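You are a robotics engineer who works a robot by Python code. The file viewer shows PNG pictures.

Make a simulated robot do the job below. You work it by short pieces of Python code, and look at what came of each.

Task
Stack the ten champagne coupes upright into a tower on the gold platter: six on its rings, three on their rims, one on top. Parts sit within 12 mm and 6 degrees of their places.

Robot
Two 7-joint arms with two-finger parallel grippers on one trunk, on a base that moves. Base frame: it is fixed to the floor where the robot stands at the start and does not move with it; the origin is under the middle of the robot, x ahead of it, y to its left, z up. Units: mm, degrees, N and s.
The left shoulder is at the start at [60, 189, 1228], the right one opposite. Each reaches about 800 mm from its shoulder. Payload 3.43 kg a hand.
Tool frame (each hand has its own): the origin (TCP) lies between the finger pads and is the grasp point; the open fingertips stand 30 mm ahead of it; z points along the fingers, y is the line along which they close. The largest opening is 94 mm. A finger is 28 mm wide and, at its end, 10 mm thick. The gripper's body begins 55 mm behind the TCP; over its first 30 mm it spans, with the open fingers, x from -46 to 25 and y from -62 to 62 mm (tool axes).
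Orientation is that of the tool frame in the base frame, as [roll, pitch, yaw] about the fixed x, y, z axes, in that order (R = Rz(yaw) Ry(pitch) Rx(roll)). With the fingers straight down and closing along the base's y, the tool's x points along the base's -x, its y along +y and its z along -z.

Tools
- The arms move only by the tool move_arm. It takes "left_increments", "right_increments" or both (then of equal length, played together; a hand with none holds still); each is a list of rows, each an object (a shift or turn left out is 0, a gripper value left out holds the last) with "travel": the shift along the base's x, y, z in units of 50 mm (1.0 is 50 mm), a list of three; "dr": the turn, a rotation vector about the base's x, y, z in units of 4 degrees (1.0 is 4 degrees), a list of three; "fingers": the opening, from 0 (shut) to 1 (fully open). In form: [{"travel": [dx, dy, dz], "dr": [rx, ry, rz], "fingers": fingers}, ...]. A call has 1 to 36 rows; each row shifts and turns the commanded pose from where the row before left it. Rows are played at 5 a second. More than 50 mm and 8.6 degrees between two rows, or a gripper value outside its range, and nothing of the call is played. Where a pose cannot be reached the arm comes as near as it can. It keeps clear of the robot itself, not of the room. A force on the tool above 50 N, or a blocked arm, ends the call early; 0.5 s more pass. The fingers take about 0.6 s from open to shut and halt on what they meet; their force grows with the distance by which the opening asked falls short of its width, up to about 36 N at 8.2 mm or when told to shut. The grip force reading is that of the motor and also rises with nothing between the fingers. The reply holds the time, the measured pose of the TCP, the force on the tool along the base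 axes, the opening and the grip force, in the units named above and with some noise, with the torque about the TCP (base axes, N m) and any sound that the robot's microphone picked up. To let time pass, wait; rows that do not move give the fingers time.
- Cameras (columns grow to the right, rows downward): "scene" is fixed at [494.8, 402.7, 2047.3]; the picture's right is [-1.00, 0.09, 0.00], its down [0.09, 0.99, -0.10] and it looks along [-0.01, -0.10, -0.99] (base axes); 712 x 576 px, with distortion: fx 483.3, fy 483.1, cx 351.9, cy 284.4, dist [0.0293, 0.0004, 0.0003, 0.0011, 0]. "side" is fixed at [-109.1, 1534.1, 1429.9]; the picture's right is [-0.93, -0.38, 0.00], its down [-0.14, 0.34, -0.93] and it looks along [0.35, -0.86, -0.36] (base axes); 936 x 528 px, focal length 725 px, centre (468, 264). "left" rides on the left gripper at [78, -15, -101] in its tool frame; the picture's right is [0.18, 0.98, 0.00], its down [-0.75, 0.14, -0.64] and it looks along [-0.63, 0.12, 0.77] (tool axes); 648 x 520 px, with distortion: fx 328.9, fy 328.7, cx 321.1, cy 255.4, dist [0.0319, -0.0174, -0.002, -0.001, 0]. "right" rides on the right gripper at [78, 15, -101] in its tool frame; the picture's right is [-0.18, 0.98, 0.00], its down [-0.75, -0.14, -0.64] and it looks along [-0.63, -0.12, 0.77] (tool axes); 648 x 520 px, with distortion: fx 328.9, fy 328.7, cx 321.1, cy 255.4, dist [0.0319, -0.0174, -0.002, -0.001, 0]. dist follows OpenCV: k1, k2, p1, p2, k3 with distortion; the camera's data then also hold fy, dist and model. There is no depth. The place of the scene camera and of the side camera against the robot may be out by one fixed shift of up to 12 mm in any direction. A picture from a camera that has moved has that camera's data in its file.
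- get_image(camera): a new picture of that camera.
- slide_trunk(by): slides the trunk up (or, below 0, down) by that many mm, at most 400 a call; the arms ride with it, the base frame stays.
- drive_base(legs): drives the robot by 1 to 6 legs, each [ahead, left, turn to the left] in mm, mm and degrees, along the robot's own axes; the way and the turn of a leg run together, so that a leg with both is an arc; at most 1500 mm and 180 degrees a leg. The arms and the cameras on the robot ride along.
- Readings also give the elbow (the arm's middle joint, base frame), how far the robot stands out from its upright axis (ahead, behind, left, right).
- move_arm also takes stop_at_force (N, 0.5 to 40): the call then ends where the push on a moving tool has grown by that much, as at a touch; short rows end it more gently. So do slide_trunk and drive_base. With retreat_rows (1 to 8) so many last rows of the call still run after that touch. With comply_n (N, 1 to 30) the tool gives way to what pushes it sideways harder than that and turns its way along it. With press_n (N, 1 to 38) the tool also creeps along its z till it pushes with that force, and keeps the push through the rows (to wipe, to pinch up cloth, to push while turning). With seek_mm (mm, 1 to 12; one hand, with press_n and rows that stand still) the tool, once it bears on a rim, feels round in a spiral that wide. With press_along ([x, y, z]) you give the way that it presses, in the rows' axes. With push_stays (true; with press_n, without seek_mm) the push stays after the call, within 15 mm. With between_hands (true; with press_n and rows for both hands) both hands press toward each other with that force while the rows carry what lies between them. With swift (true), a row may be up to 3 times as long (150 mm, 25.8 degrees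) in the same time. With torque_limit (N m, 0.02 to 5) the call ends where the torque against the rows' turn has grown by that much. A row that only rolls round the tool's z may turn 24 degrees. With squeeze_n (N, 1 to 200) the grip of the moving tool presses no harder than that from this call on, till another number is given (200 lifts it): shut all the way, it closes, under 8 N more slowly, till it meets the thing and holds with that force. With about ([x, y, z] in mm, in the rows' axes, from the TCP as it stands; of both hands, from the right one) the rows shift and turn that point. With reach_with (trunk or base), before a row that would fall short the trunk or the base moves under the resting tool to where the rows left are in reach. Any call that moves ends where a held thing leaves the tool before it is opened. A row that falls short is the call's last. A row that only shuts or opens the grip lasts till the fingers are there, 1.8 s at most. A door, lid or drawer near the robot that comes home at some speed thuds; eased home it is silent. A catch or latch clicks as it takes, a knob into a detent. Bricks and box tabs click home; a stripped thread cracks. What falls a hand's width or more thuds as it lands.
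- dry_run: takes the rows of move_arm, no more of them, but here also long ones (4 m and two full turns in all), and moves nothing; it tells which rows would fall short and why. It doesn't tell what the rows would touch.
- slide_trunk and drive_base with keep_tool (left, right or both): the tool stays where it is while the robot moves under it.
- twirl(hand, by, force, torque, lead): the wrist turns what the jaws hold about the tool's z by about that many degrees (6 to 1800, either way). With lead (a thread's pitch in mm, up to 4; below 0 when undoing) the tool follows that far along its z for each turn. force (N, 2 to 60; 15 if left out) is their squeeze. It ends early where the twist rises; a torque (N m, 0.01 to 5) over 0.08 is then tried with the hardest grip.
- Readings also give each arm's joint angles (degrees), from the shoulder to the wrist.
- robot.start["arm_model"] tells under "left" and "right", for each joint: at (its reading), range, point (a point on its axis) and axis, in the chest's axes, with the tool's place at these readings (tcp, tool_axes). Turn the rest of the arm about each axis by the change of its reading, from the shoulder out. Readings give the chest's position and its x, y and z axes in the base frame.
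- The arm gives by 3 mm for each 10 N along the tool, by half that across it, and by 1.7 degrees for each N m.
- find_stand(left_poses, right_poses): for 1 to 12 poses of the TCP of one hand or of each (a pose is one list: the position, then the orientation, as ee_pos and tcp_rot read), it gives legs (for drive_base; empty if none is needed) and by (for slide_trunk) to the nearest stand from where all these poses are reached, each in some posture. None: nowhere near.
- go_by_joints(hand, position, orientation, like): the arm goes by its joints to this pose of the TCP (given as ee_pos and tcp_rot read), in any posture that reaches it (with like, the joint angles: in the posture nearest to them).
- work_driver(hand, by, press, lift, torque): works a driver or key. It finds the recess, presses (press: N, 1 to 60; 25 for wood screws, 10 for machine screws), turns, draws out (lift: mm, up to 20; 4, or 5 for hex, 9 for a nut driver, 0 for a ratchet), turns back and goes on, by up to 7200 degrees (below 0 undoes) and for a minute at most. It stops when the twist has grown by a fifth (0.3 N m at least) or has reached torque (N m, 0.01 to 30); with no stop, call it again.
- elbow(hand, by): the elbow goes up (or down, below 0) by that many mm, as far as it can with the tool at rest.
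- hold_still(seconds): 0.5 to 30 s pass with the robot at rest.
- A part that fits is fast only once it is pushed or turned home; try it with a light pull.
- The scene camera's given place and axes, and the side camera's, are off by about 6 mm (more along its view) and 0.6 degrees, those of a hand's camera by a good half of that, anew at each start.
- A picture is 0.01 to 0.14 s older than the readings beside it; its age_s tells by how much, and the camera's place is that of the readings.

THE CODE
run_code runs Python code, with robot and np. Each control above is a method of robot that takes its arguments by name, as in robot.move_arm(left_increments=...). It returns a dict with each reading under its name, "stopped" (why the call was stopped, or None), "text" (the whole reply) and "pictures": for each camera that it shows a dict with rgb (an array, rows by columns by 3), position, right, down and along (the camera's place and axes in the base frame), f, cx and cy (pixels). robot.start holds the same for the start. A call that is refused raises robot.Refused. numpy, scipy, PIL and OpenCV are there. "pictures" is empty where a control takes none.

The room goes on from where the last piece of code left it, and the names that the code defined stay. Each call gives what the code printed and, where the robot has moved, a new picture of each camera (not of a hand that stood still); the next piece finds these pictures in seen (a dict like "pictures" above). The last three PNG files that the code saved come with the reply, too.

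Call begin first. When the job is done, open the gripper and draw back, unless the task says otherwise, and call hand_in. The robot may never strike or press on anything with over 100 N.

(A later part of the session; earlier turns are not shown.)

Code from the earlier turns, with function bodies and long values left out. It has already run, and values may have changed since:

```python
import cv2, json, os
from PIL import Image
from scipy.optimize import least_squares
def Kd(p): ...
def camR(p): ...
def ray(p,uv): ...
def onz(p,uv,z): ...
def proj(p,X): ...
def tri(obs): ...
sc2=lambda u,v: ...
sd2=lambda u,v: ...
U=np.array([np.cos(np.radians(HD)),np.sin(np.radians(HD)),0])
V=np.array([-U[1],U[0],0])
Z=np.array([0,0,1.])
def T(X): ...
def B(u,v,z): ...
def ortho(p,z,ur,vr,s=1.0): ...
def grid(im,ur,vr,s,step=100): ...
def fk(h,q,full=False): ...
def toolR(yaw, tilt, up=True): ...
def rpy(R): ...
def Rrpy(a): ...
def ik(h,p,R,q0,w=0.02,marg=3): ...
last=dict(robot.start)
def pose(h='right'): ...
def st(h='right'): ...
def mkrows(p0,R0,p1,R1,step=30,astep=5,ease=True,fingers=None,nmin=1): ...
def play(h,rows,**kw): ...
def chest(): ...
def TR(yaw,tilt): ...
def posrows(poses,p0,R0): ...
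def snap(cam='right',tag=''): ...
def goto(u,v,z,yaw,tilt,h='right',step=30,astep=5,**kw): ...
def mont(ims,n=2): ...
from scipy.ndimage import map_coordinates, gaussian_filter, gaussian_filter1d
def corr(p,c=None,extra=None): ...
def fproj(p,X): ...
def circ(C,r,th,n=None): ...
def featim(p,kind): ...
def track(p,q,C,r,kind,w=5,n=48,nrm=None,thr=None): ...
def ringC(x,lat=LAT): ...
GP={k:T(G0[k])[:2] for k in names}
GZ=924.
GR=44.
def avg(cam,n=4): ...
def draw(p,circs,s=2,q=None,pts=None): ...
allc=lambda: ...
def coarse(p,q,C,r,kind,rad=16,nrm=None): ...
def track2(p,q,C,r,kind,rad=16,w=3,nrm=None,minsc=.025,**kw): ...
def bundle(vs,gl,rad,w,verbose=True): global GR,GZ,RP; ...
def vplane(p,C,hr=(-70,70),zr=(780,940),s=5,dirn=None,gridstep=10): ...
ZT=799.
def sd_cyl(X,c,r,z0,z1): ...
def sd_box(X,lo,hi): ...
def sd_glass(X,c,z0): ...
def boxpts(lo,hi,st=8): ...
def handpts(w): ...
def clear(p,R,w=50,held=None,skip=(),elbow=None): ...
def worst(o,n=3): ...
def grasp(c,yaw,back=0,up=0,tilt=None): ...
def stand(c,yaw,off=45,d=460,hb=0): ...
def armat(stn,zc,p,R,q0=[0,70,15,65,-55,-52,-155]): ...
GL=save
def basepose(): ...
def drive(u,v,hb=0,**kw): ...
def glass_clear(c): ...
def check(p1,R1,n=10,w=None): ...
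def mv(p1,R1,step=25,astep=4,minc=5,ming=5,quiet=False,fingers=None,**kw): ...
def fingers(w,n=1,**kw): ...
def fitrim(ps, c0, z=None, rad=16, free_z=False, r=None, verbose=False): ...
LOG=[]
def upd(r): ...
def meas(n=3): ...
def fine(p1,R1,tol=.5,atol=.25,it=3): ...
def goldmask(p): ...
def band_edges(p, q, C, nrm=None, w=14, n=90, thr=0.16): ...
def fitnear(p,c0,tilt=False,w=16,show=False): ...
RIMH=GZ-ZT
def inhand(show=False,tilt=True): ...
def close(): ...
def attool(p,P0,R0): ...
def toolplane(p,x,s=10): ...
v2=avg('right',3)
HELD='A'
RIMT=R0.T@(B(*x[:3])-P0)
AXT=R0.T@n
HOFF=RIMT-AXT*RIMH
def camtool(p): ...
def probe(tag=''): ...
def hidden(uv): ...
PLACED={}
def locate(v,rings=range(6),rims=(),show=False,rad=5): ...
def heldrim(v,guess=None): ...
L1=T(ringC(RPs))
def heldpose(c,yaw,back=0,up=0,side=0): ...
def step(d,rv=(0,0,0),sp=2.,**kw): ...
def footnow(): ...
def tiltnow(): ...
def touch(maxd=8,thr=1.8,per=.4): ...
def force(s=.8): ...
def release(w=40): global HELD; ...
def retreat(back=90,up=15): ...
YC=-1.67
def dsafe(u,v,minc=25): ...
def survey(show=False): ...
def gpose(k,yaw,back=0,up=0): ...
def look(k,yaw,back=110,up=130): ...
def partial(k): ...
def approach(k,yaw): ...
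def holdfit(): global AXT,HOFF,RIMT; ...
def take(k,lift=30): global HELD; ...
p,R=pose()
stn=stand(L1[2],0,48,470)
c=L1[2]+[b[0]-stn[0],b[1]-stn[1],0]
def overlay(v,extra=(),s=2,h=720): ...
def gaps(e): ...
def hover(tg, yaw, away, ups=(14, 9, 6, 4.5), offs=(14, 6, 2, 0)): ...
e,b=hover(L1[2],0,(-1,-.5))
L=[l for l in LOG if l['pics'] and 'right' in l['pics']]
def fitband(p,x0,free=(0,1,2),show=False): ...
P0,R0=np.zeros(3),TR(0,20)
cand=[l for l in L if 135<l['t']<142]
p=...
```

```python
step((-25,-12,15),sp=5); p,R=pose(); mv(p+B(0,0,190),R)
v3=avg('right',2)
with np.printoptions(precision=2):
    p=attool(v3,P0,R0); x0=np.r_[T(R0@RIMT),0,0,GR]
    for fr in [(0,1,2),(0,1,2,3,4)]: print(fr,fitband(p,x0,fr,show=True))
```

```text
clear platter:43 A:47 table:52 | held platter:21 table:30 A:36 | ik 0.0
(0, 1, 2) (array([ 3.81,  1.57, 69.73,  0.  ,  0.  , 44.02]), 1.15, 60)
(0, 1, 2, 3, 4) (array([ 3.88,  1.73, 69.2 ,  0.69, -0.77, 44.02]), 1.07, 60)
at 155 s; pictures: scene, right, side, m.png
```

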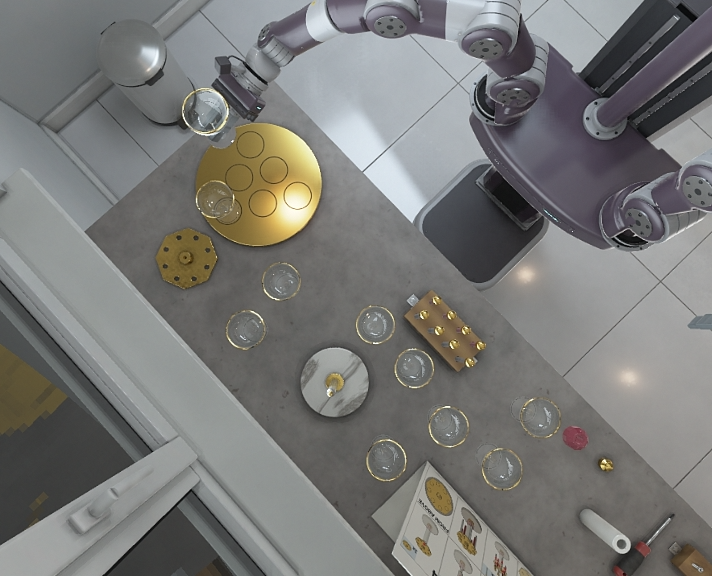

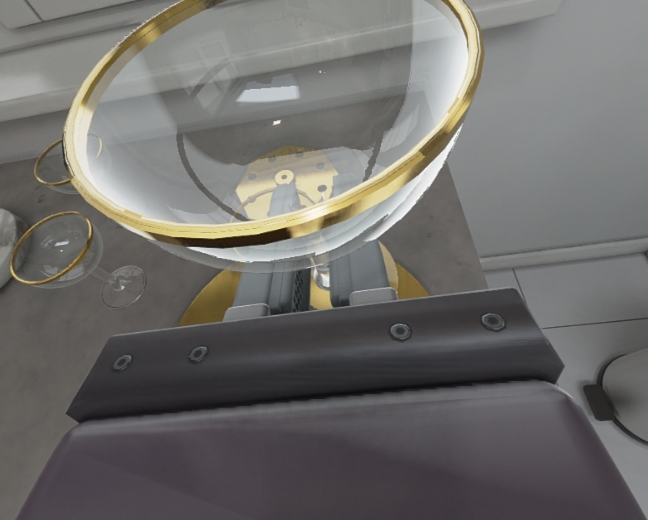

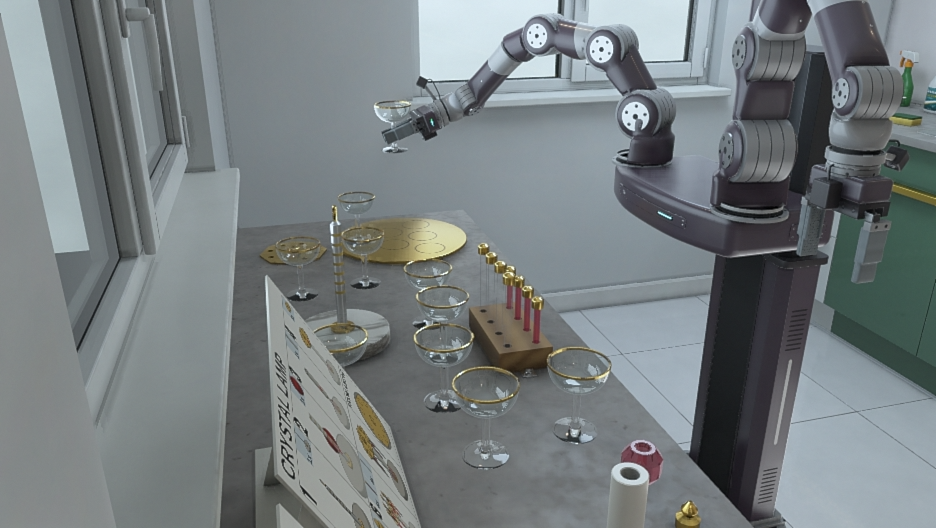

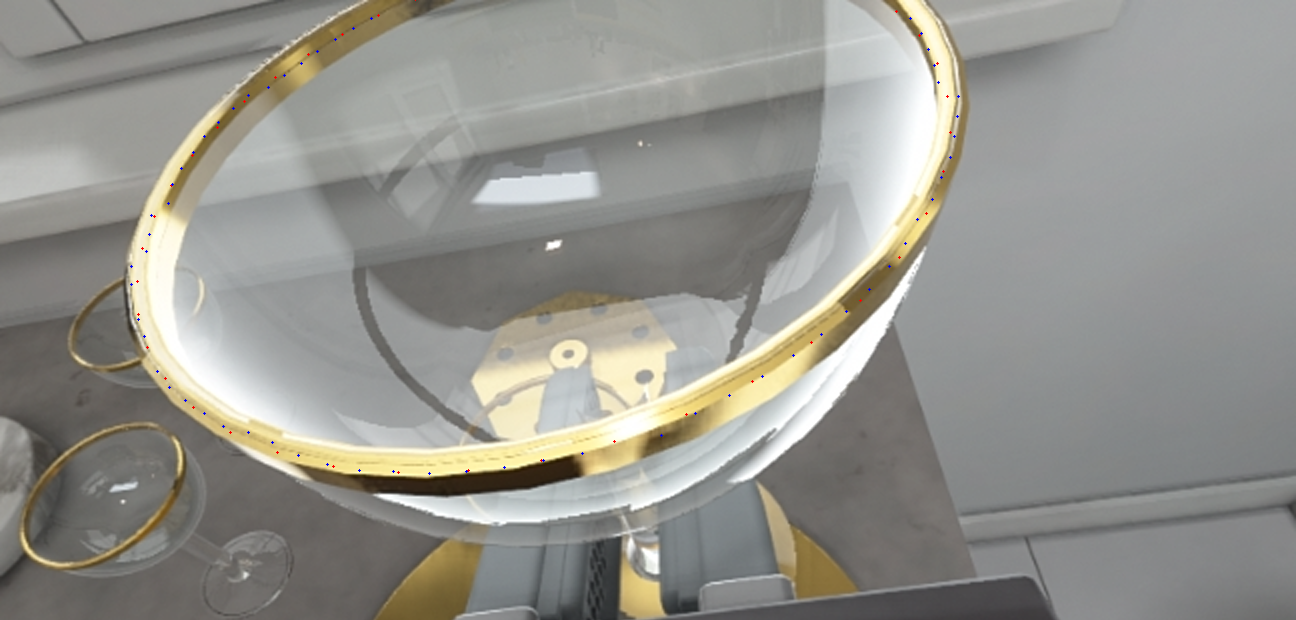

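```python
SEC=np.array([42.7,45.4,-2.2,2.0])
def nrm_of(x): n=Z+np.radians(x[3])*U+np.radians(x[4])*V; return n/np.linalg.norm(n)
def bandlim(q,x,sec,th,a,nn):
    n=nrm_of(x); C=B(*x[:3]); d=[]
    for r,z in [(sec[0],sec[2]),(sec[1],sec[2]),(sec[0],sec[3]-.5),(sec[1],sec[3]-.5),(sec[0]+.7,sec[3]),(sec[1]-.7,sec[3])]:
        d.append(np.max([s_*0+((fproj(q,circ(C+z*n,r,th+s_,n))-a)*nn).sum(1) for s_ in np.linspace(-.12,.12,9)],0))
    d=np.array(d); return d.min(0),d.max(0)
def fitedges(ps,x0,free=(0,1,2),fsec=False,show=False,wins=(7,4,2.5),R0=None):
    global SEC
    R0=TR(0,20) if R0 is None else R0
    q=corr(attool(ps[0],np.zeros(3),R0)); f=np.mean([np.clip(goldmask(p),0,.32) for p in ps],0)
    x=np.array(x0,float); free=list(free); sec=SEC.copy(); th=np.linspace(0,2*np.pi,120,endpoint=False)
    for w in wins:
        a=fproj(q,circ(B(*x[:3]),GR,th,nrm_of(x))); t=fproj(q,circ(B(*x[:3]),GR,th+.01,nrm_of(x)))-a; t/=np.linalg.norm(t,axis=1)[:,None]; nn=np.c_[t[:,1],-t[:,0]]
        nn*=np.sign(((a-a.mean(0))*nn).sum(1))[:,None]
        lim=bandlim(q,x,sec,th,a,nn); s=np.arange(-w,w+.01,.2); M=[];W=[]
        for l,sg in zip(lim,(1,-1)):
            g=lambda o:(lambda P_:map_coordinates(f,[P_[...,1],P_[...,0]],order=1,cval=np.nan))(a[:,None]+(l[:,None]+s+o)[...,None]*nn[:,None])
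            gr=sg*(g(1)-g(-1)); bad=np.isnan(gr).any(1); gr=np.nan_to_num(gr); j=gr.argmax(1); pk=gr.max(1)
            M.append(l+s[j]); W.append((pk>.09)&~bad&(j>0)&(j<len(s)-1))
        def F(y):
            z=x.copy(); z[free]=y[:len(free)]; sc=sec
            if fsec: sc=np.array([44.02-y[-2],44.02+y[-2],-y[-1],y[-1]])
            l=bandlim(q,z,sc,th,a,nn); return np.r_[(l[0]-M[0])[W[0]],(l[1]-M[1])[W[1]]]
        r=least_squares(F,np.r_[x[free],[1.4,2.1] if fsec else []],loss='cauchy',f_scale=.6); x[free]=r.x[:len(free)]
        if fsec: sec=np.array([44.02-r.x[-2],44.02+r.x[-2],-r.x[-1],r.x[-1]])
    if fsec: SEC=sec
    if show:
        im=dict(ps[0]); im['rgb']=np.mean([p['rgb'] for p in ps],0).astype(np.uint8)
        o=draw(im,[],2,q=q,pts=np.vstack([(a+M[i][:,None]*nn)[W[i]] for i in(0,1)]))
        for l in bandlim(q,x,sec,th,a,nn):
            for c in (a+l[:,None]*nn+.5)*2-.5: cv2.circle(o,(int(round(c[0])),int(round(c[1]))),1,(255,0,0),-1)
        Image.fromarray(o[:560,:1050]).save('m.png')
    return x,round(float(np.median(abs(r.fun))),2),len(r.fun)
with np.printoptions(precision=2):
    print(fitedges([v2],[5.6,1.7,68,0,0],(0,1,2,3,4),True),SEC)
    print(fitedges([v2],[5.6,1.7,68,0,0],(0,1,2)))
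    for ps in ([b],[v3],[b,v3]):
        print(fitedges(ps,[4,1.6,69.5,0.3,0],(0,1,2)),fitedges(ps,[4,1.6,69.5,0.3,0],(0,1,2,3,4),show=True))
```

```text
(array([ 5.64,  1.69, 68.15,  0.01,  0.06]), 0.29, 163) [42.8  45.24 -2.03  2.03]
(array([ 5.66,  1.68, 68.13,  0.  ,  0.  ]), 0.3, 163)
(array([ 4.59,  1.64, 69.08,  0.3 ,  0.  ]), 0.53, 118) (array([ 4.68,  1.79, 69.07, -0.18,  0.17]), 0.34, 119)
(array([ 4.54,  1.66, 69.05,  0.3 ,  0.  ]), 0.7, 76) (array([ 4.4 ,  2.04, 69.2 , -0.78,  1.01]), 0.56, 81)
(array([ 4.58,  1.67, 69.09,  0.3 ,  0.  ]), 0.52, 110) (array([ 4.67,  1.72, 69.11, -0.09,  0.14]), 0.34, 109)
at 155 s; pictures: m.png
```

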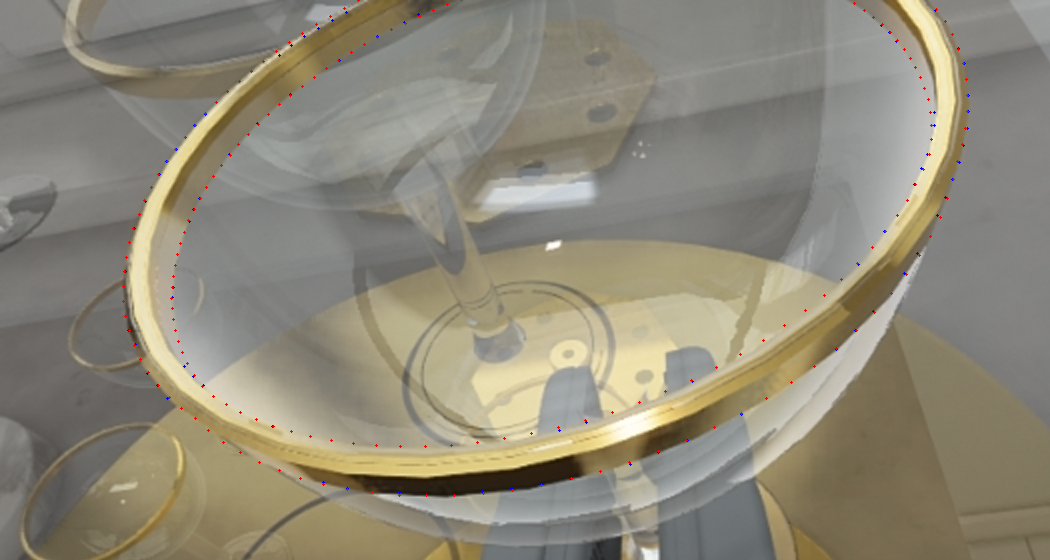

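```python
RN=TR(0,20); HV=[]
def holdfit(new=True,show=False):
    global RIMT,AXT,HOFF
    if new: HV.append(snap())
    a=np.degrees(T(RN@AXP)[:2]); x0=np.r_[T(RN@RIMT),a]
    x3,e3,n3=fitedges(HV,x0,(0,1,2)); x5,e5,n5=fitedges(HV,x3,(0,1,2,3,4),show=show,wins=(4,2.5))
    x=(x3+x5)/2 if np.linalg.norm(x5[3:]-a)<.8 else x3
    RIMT=RN.T@B(*x[:3]); AXT=RN.T@nrm_of(x); HOFF=RIMT-AXT*RIMH
    with np.printoptions(precision=2): print('  in hand',x3,e3,n3,'|',x5,e5,'w',last['right_grip_width'])
    return x3,x5,e3,e5
AXP=TR(0,20.4).T@Z; HV=[b,v3]; RIMT=RN.T@B(4.6,1.7,69.1); holdfit(False)
mv(*heldpose(L1[2]+[-35,-17,0],0,0,70))
e,b=hover(L1[2],0,(-1,-.5)); f0=force(); print(f0); locate(b,rings=(0,1,4,3)); overlay(b)
Pc,Rc=camtool(b); q=corr(b,extra=b['ex']); q0=corr(b); print('vision foot',T(Pc+Rc@HOFF+q['position']-q0['position']),L1[2])
```

```text
in hand [ 4.86  1.73 68.99 -0.4  -0.  ] 0.5 103 | [ 4.67  1.74 69.1  -0.1   0.14] 0.34 w 15.6
  clear A:55 platter:90 table:99 | held A:52 platter:71 table:80 | ik 0.0
  clear platter:42 table:51 A:53 | held platter:23 table:32 A:37 | ik 0.0
   [ 552.  -493.5  831.2] [ 0.1 -0. ]
   [ 564.2 -486.   822.6] [ 564.5 -486.   822.5] [ 0.1 -0. ] A:17.6
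   [ 570.5 -481.4  816.9] [ 571.5 -482.1  817.3] [ 0.1 -0. ] A:9.6
   [ 575.4 -480.1  814.1] [ 575.5 -480.5  814.4] [ 0.1 -0. ] A:5.3
   [ 576.4 -481.   813.3] [ 577.  -480.1  813.1] [0.1 0. ] A:3.8
[ 0.2  0.1 -1.4]
  locate [-0.43  0.24  0.09 -0.03 -0.02  0.02] 0:0.19(38) 1:0.11(22)
vision foot [ 576.2 -479.6  813.1] [ 577.4 -479.7  808.5]
at 164 s; pictures: scene, right, side, m.png
```

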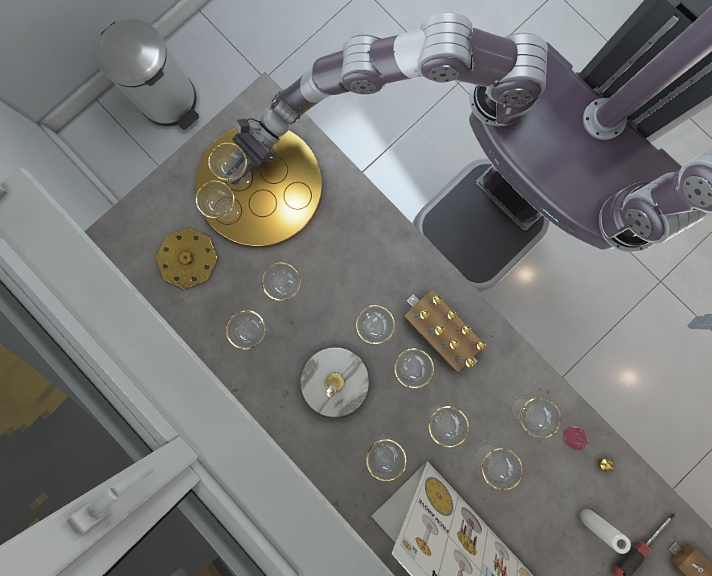

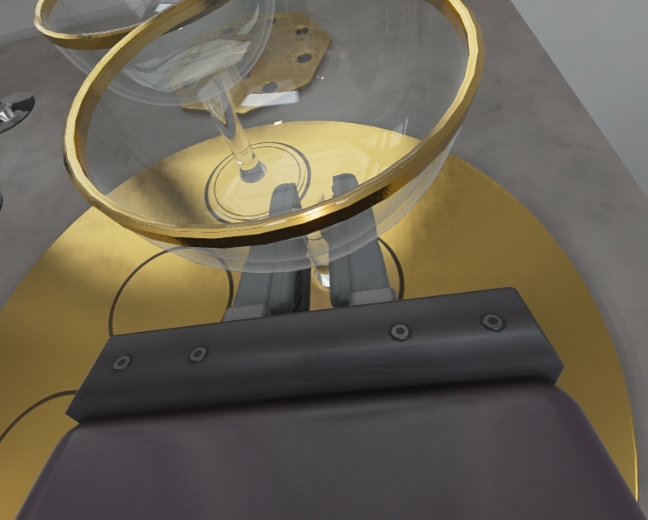

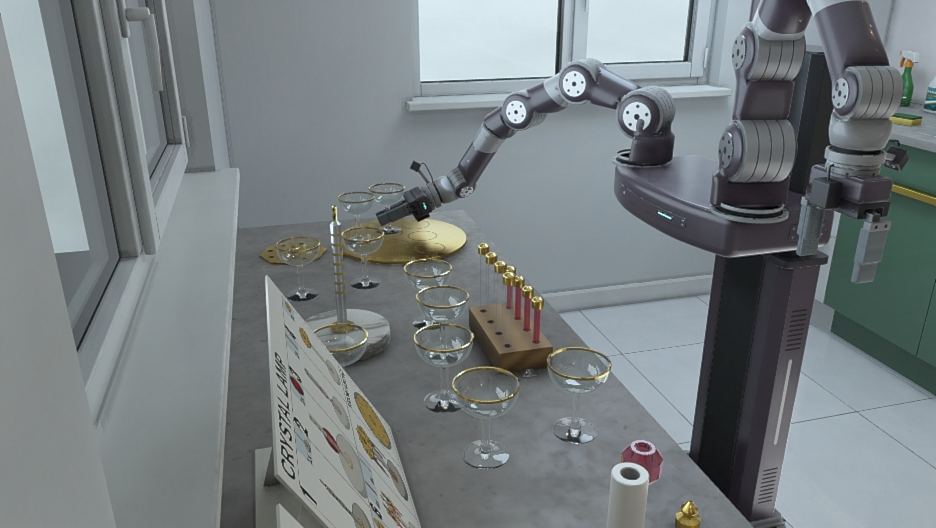

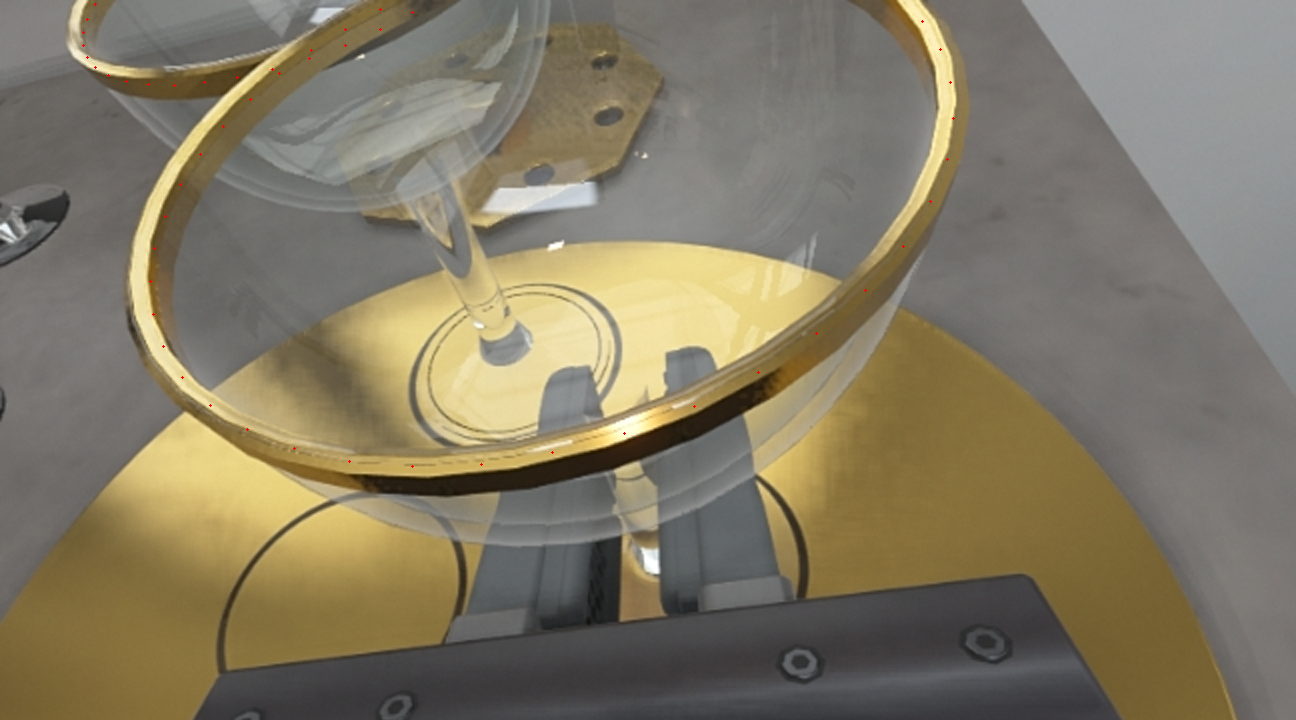

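```python
def fitworld(v,c0,free=(0,1),wins=(5,3,2)):
    q=corr(v,extra=v.get('ex')); f=np.clip(goldmask(v),0,.32); x=np.r_[c0,0,0].astype(float); free=list(free); th=np.linspace(0,2*np.pi,90,endpoint=False)
    if (B(*c0)-q['position'])@q['along']<50: return None,None,0
    for w in wins:
        a=fproj(q,circ(B(*x[:3]),GR,th,nrm_of(x))); t=fproj(q,circ(B(*x[:3]),GR,th+.01,nrm_of(x)))-a; t/=np.linalg.norm(t,axis=1)[:,None]; nn=np.c_[t[:,1],-t[:,0]]
        nn*=np.sign(((a-a.mean(0))*nn).sum(1))[:,None]
        lim=bandlim(q,x,SEC,th,a,nn); s=np.arange(-w,w+.01,.2); M=[];W=[]
        for l,sg in zip(lim,(1,-1)):
            g=lambda o:(lambda P_:map_coordinates(f,[P_[...,1],P_[...,0]],order=1,cval=np.nan))(a[:,None]+(l[:,None]+s+o)[...,None]*nn[:,None])
            gr=sg*(g(1)-g(-1)); bad=np.isnan(gr).any(1); gr=np.nan_to_num(gr); j=gr.argmax(1); pk=gr.max(1)
            M.append(l+s[j]); W.append((pk>.08)&~bad&(j>0)&(j<len(s)-1)&~hidden(a))
        if W[0].sum()+W[1].sum()<14: return None,None,0
        def F(y):
            z=x.copy(); z[free]=y; l=bandlim(q,z,SEC,th,a,nn); return np.r_[(l[0]-M[0])[W[0]],(l[1]-M[1])[W[1]]]
        r=least_squares(F,x[free],loss='cauchy',f_scale=.7); x[free]=r.x
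    return x,round(float(np.median(abs(r.fun))),2),len(r.fun)
def setdown(f0,maxd=9):
    touch(maxd,1.8,.35); f=force(); print('  force',f0,'->',f,'foot',footnow()[0],tiltnow())
    assert f[2]>-.55 and np.hypot(*f[:2])<1.5
TGT={'A':L1[0]}
def inspect(ks,rings=range(6),update=True):
    v=snap(); locate(v,rings=rings)
    for k in ks:
        x,e,n=fitworld(v,PLACED[k])
        if x is None: print('  ',k,'not seen'); continue
        print('  ',k,x[:3],'moved',x[:2]-PLACED[k][:2],'off target',x[:2]-TGT[k][:2],e,n)
        if update and n>40 and e<.8 and np.linalg.norm(x[:2]-PLACED[k][:2])<3: PLACED[k][:2]=(PLACED[k][:2]+x[:2])/2; GL[k]=PLACED[k]-[0,0,RIMH]
    Image.fromarray(draw(v,[(B(*PLACED[k]),GR) for k in PLACED],2,q=corr(v,extra=v['ex']))[:640,150:1150]).save('m.png')
    return v
Z1=921.3
step((.8,.1,0)); TGT['B']=L1[2]; setdown(f0); release(); PLACED['B'][2]=Z1; GL['B'][2]=Z1-RIMH
retreat(); mv(*grasp(L1[2]+[0,30,0],0,125,150)); fingers(56); inspect('AB');
```

```text
touch: stopped in row 18 (right hand): the force on the tool changed by as much as was asked; the commanded pose now lies on the row's line, as far along as the tool got dz -4.6 F [0.7, -0.3, 1.3]
  force [ 0.2  0.1 -1.4] -> [-0.  -0.4  0.9] foot [ 577.  -479.2  808.7] [-0.   0.1]
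t=171.7 stop=None T=[ 572.4 -479.8  851.5] yaw=-0.1 tilt=20.4 roll=-0.10 q=[48.2, 70.4, 35.1, 39.9, -65.3, -49.9, -146.6] w=40.6 gf=0.0 F=[-0.2, 0.4, 0.0] M=[0.0, -0.03, -0.01] base=[-36.0, 48.5, 38.5] chest=[-34.7, 50.3, 1151.8]
  clear B:10 platter:19 table:28 | held  | ik 0.0
  clear B:29 platter:37 table:46 | held  | ik 0.0
  locate [ 0.13 -0.33  0.24  0.    0.01 -0.01] 0:0.06(45) 1:0.04(38) 2:0.03(26) 4:0.06(23)
   A [ 660.1 -434.9  921.3] moved [ 0.1 -0.6] off target [-0.  -0.8] 0.4 61
   B [ 577.3 -479.9  921.3] moved [-0.2 -1.1] off target [-0.1 -0.2] 0.4 88
at 178 s; pictures: scene, right, side, m.png
```

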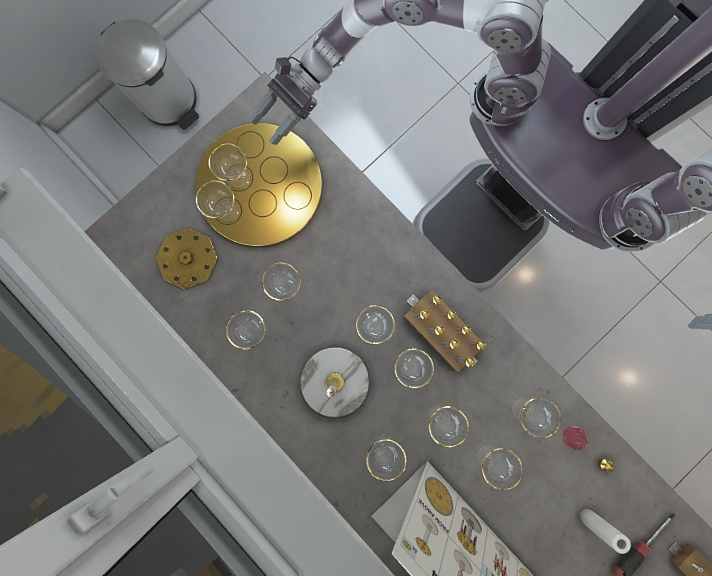

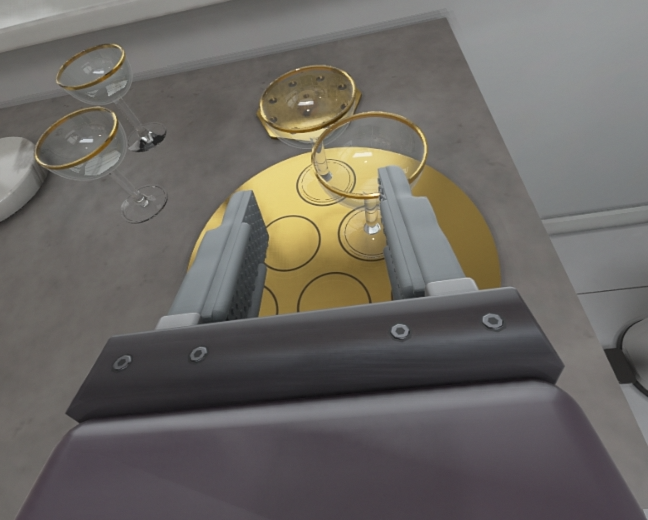

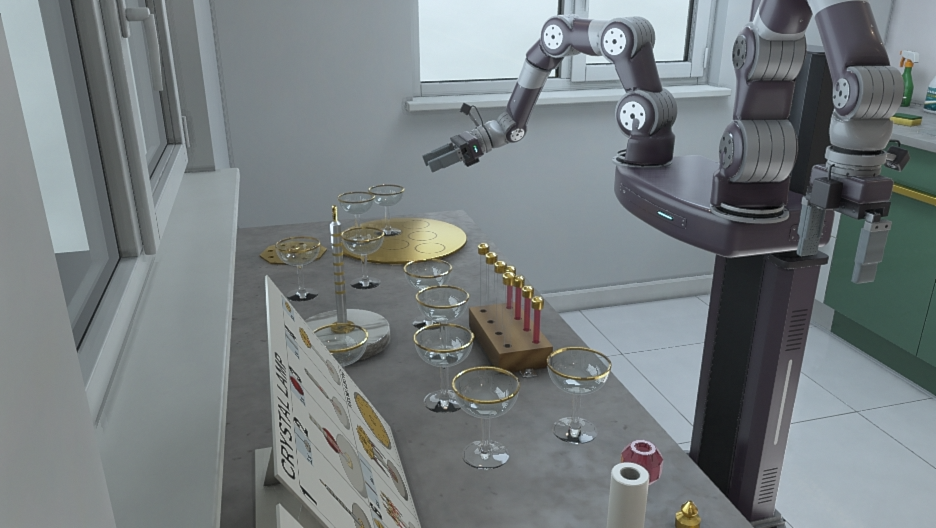

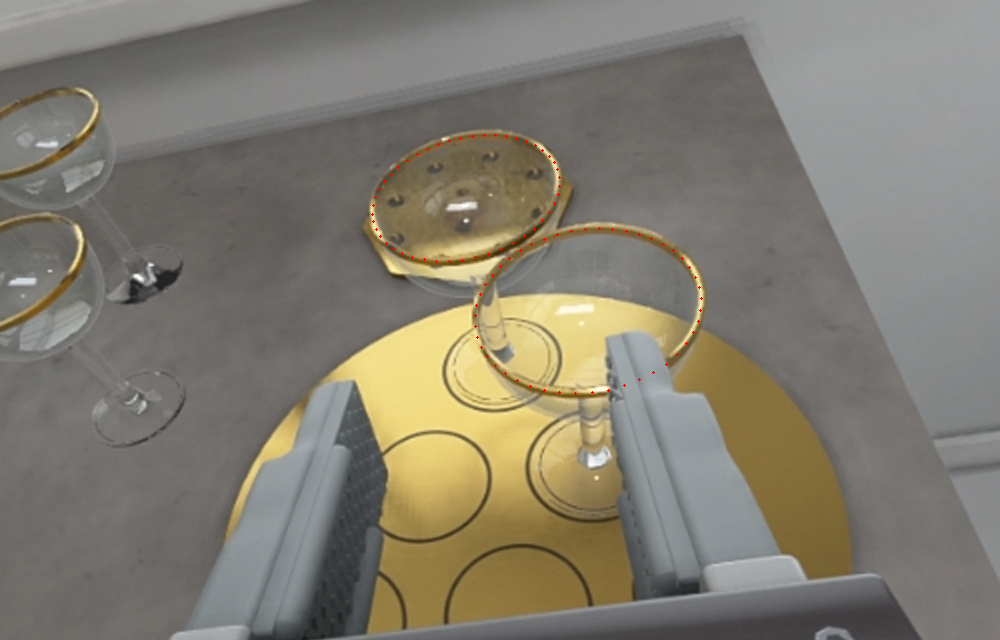

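```python
WANT=np.array([66.2,YC,-19.4])
def partial(k):
    v=snap(); x,e,n=fitworld(v,np.r_[GP[k],GZ],wins=(9,5,3))
    return None if x is None else (x[:2]-GP[k],e,n)
def approach(k,yaw):
    mv(*gpose(k,yaw,92,60)); mv(*gpose(k,yaw,75,10),step=15)
    o=partial(k); print('  standoff',o); assert o is not None and np.linalg.norm(o[0])<4 and o[1]<1
    mv(*gpose(k,yaw,25,2),step=8,stop_at_force=4)
    for i in range(3):
        v=snap(); P0,R0=pose(); q=attool(v,P0,R0); x,e,n=fitworld(q,np.r_[GP[k],GZ],(0,1,2),wins=(14,7,4,2.5)); d=T(B(*x[:3])-P0-R0@WANT)
        print('  centre',d.round(2).tolist(),e,n); assert e<.9 and n>35 and np.linalg.norm(x[:3]-np.r_[GP[k],GZ])<5
        if i and np.abs(R0.T@B(*d))[1]<.4 and np.linalg.norm(d)<1.3: break
        if i==2: assert np.linalg.norm(d)<2; break
        assert np.linalg.norm(d)<30
        r=step(d,sp=5,stop_at_force=4); assert not r['stopped']
def take(k,lift=30):
    global HELD,AXP,HV,RIMT
    close(); assert 14<last['right_grip_width']<18.5; HELD=k; AXP=pose()[1].T@Z; HV=[]; RIMT=WANT.copy()
    p,R=pose(); play('right',mkrows(p,R,p+[0,0,lift],R,6)); f=force(.6); print('  load',f); holdfit(); assert f[2]<-.7
dsafe(*stand(GL['C'],10,45)[:2]); survey()
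look('C',10); approach('C',10); take('C')
```

```text
drive clear B:78 A:134 C:140 | held 
base [ 48.7 238.1   0.3]
  survey A:? B:6.7,-6.1(18) C:-0.6,0.3(21) D:-0.1,0.2(24) E:0.1,-0.0(22) F:0.1,-0.2(28) G:0.2,-0.0(31) H:-0.1,-0.3(40) I:-0.1,0.3(32) J:-0.1,-0.2(23)
  clear C:60 platter:140 B:145 | held  | ik 0.0
  look C [ 681.1 -184.8  911.8] 0.15920960220077807 48 shift [ 0.7 -0.2]
  clear C:23 platter:70 table:79 | held  | ik 0.0
  clear platter:20 C:22 table:29 | held  | ik 0.0
  standoff (array([1.4, 1.4]), 0.7, 61)
  clear platter:14 C:17 table:21 | held  | ik 0.0
  centre [22.48, 3.28, -1.37] 0.68 87
  centre [-0.22, -0.89, 0.08] 0.45 108
  centre [0.33, -0.12, 0.3] 0.48 107
t=193.6 stop=None T=[ 678.1 -186.7  840.3] yaw=10.1 tilt=20.1 roll=-0.17 q=[36.0, 69.4, 39.2, 39.0, -61.2, -50.2, -149.8] w=15.2 gf=13.5 F=[-0.1, 0.0, -0.1] M=[-0.01, 0.0, -0.03] base=[-108.9, 215.6, 38.4] chest=[-106.3, 217.5, 1151.6]
  load [-0.2 -0.3 -0.9]
  in hand [ 4.36  1.82 69.56 -0.1   0.17] 0.52 146 | [ 4.27  1.82 69.63  0.05  0.26] 0.51 w 15.2
at 196 s; pictures: scene, right, left, side
```

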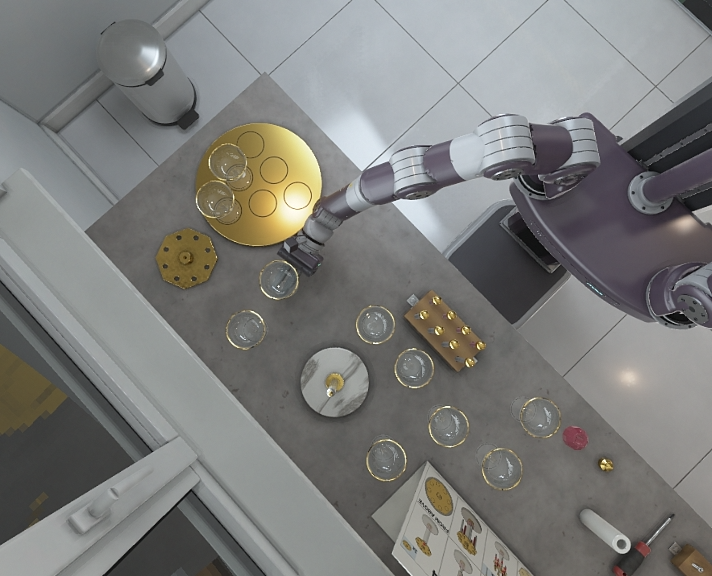

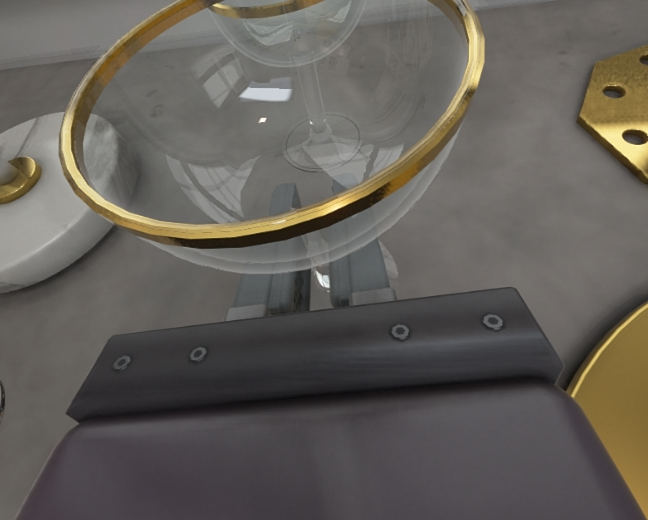

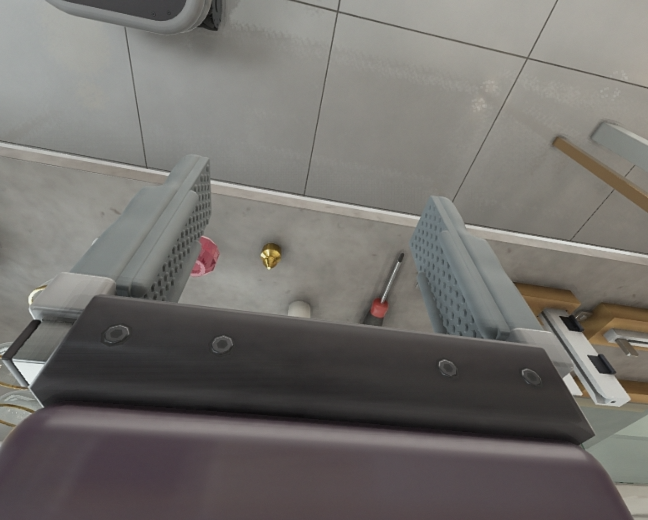

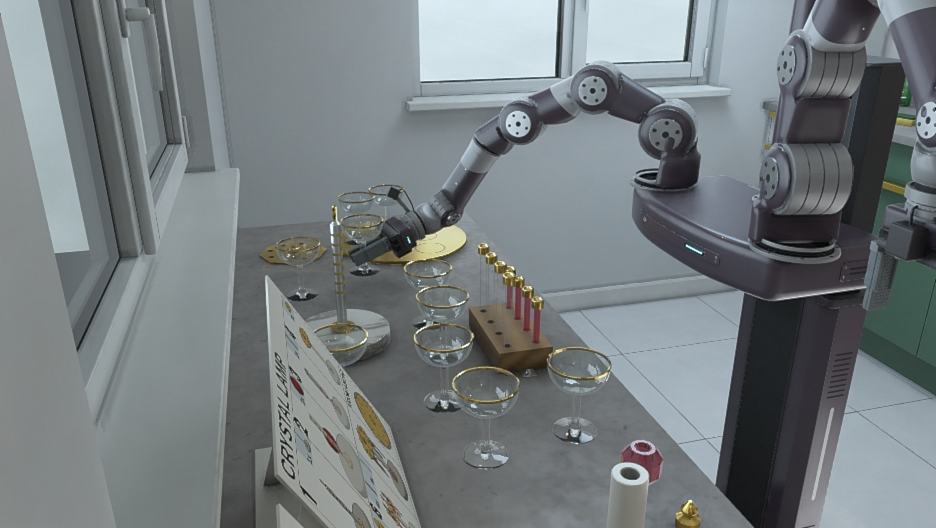

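```python
def visfoot(b,rings=range(6),rims=()):
    locate(b,rings=rings,rims=rims); Pc,Rc=camtool(b); return T(Pc+Rc@HOFF+corr(b,extra=b['ex'])['position']-corr(b)['position'])
def carry(tg,yaw,away,off=48,d=465,lift=45,up=70,so=65):
    away=np.r_[np.array(away,float)/np.linalg.norm(away),0]
    if lift: p,R=pose(); mv(p+[0,0,lift],R,step=15); HV.append(snap())
    stn=stand(tg,yaw,off,d); b=basepose()
    mv(*heldpose(tg+away*so+[b[0]-stn[0],b[1]-stn[1],0],yaw,0,up)); HV.append(snap())
    dsafe(*stn[:2]); holdfit()
def neighbours(b,ks):
    for k in ks:
        x,e,n=fitworld(b,PLACED[k],wins=(4,2.5)); print('   nb',k,None if x is None else x[:2]-PLACED[k][:2],e,n)
carry(L1[1],5,(-1,1))
e,b=hover(L1[1],5,(-1,1),offs=(16,8,4,2)); f0=force(); print(f0); print('vision foot',visfoot(b,rings=(0,2,3,4)),L1[1]); neighbours(b,'AB'); overlay(b)
```

```text
clear platter:45 table:49 D:64 | held table:30 D:52 platter:84 | ik 0.0
  clear D:64 platter:86 table:93 | held D:67 table:75 platter:78 | ik 0.0
  drive clear B:77 A:79 platter:91 | held platter:73 B:77 table:82
base [-14.7 108.    0.3]
  in hand [ 4.38  1.77 69.54 -0.1   0.17] 0.47 121 | [ 4.25  1.8  69.6   0.12  0.24] 0.49 w 15.2
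  clear B:32 platter:41 table:50 | held platter:23 B:30 table:32 | ik 0.0
   [ 558.1 -364.8  828.2] [-0.3  0.1]
   [ 567.5 -372.2  823.4] [ 567.8 -373.1  823. ] [ 0.2 -0.4] A:19.9 B:15.7
   [ 574.2 -379.3  817.3] [ 573.8 -379.5  817.4] [0.3 0.3] A:11.3 B:8.9
   [ 575.6 -381.3  814.5] [ 576.2 -382.   814.5] [0.3 0.3] A:8.0 B:6.3
   [ 578.  -384.5  812.8] [ 577.9 -384.   812.9] [0.3 0.3] A:5.5 B:4.3
[ 0.2 -0.1 -1.1]
  locate [-0.84 -0.03  0.08 -0.01 -0.04 -0.01] 0:0.15(39) 2:0.06(21)
vision foot [ 578.1 -384.1  812.9] [ 579.3 -385.2  808.5]
   nb A None None 0
   nb B [ 0.  -0.7] 0.61 30
at 208 s; pictures: scene, right, left, side, m.png
```

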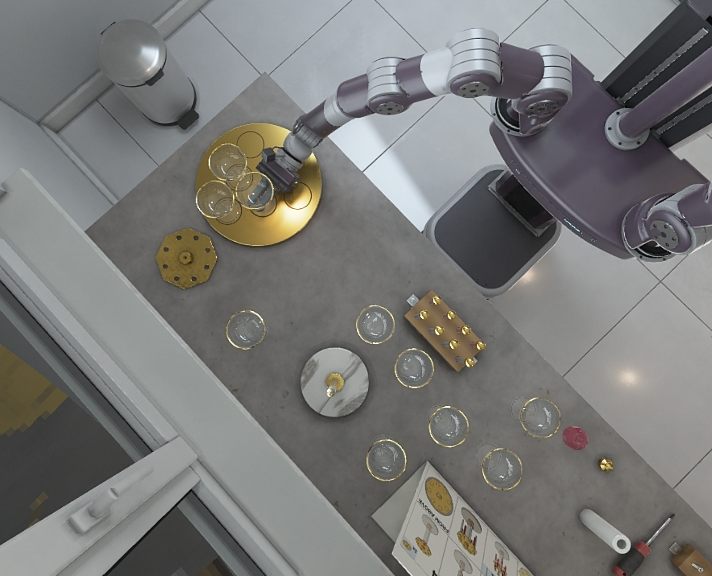

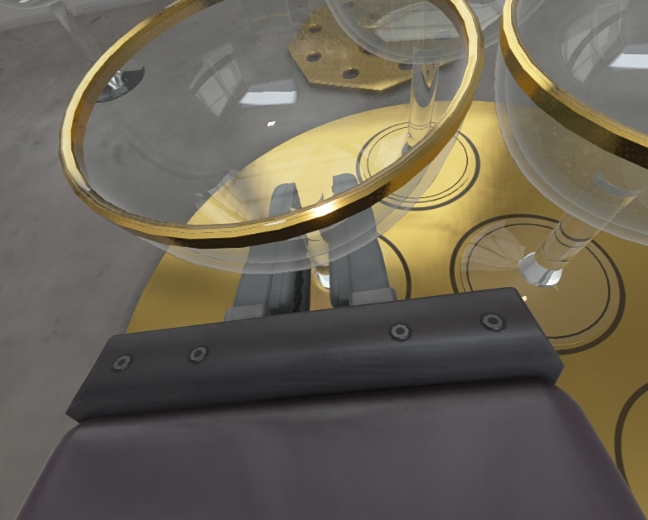

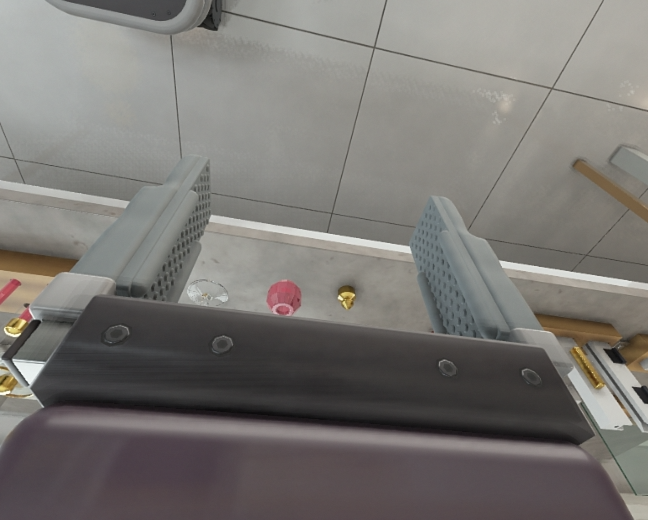

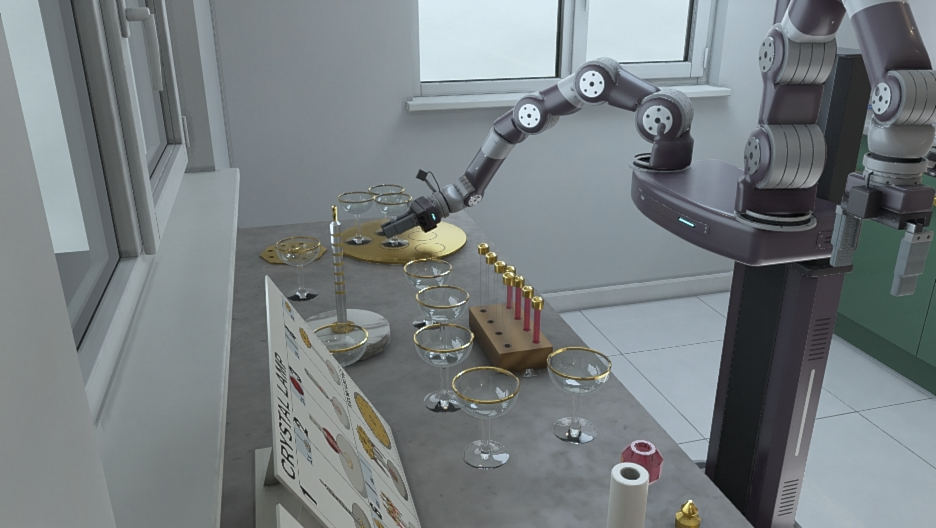

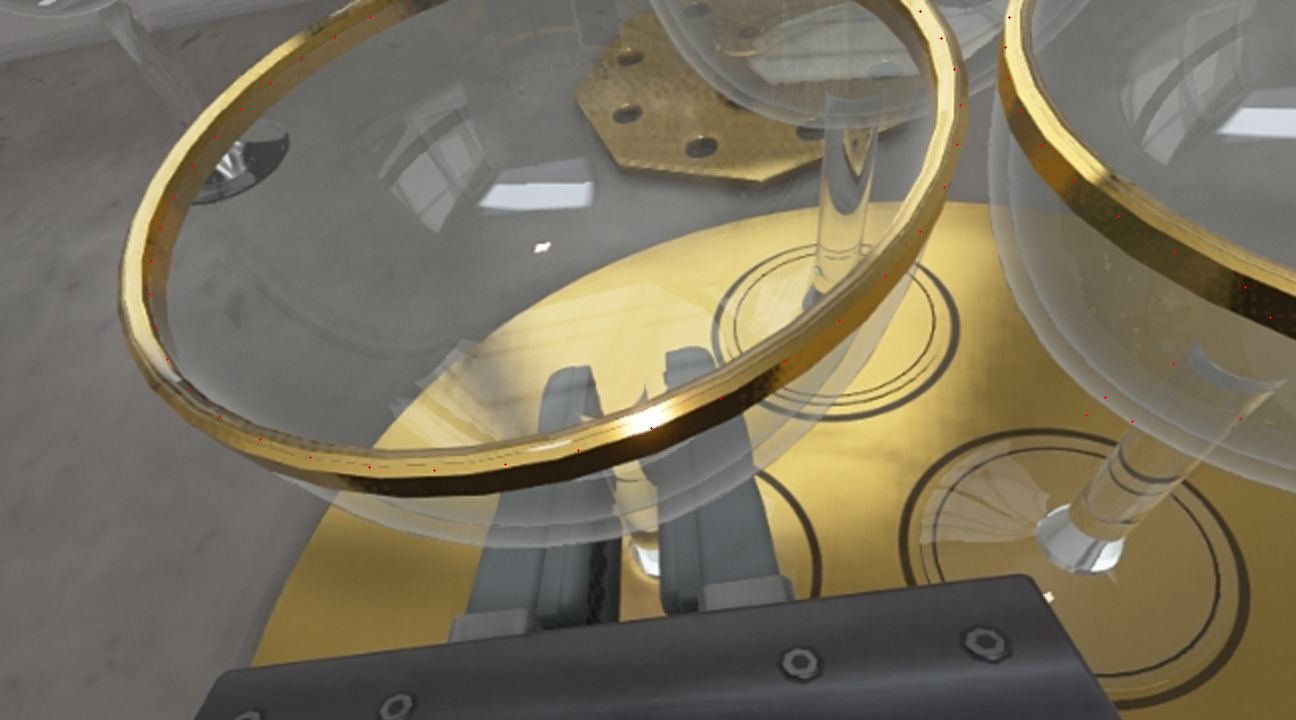

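```python
def finish(tg,est,zrim,f0,back=90,upto=150,maxd=9):
    k=HELD; TGT[k]=np.array(tg); d=np.r_[tg[:2]-est[:2],0]; assert np.linalg.norm(d)<4.5
    r=step(d,sp=1,stop_at_force=2); assert not r['stopped']
    setdown(f0,maxd); release(); PLACED[k]=np.r_[(PLACED[k][:2]+tg[:2])/2,zrim]; GL[k]=PLACED[k]-[0,0,RIMH]
    retreat(back)
finish(L1[1],np.array([578.0,-384.1]),Z1,f0)
mv(*grasp([578,-420,808],3,125,150)); fingers(56); inspect('ABC');
```

```text
touch: stopped in row 20 (right hand): the force on the tool changed by as much as was asked; the commanded pose now lies on the row's line, as far along as the tool got dz -3.2 F [0.1, -1.0, 0.2]
  force [ 0.2 -0.1 -1.1] -> [ 0.1 -0.3  0.6] foot [ 579.2 -384.9  809.1] [0.3 0.3]
t=216.0 stop=None T=[ 575.7 -386.7  853.1] yaw=5.0 tilt=20.3 roll=0.07 q=[44.0, 68.0, 39.2, 39.2, -65.3, -50.8, -147.7] w=40.4 gf=0.0 F=[-0.6, -0.2, -0.6] M=[0.01, 0.02, 0.01] base=[-78.0, 78.8, 38.4] chest=[-78.2, 75.5, 1150.5]
  clear C:8 B:9 platter:21 | held  | ik 0.0
  clear C:27 B:35 platter:36 | held  | ik 0.0
  locate [ 0.54  0.7   0.18 -0.06  0.04  0.02] 0:0.11(38) 1:0.06(47) 2:0.04(16) 3:0.09(14) 4:0.04(20)
   A [ 660.3 -434.2  921.3] moved [0.2 0.4] off target [ 0.1 -0. ] 0.41 86
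   B [ 577.6 -479.7  921.3] moved [ 0.2 -0.4] off target [ 0.2 -0. ] 0.4 101
   C [ 579.4 -384.7  921.3] moved [-0.1  0.7] off target [0.1 0.5] 0.46 83
at 223 s; pictures: scene, right, side, m.png
```

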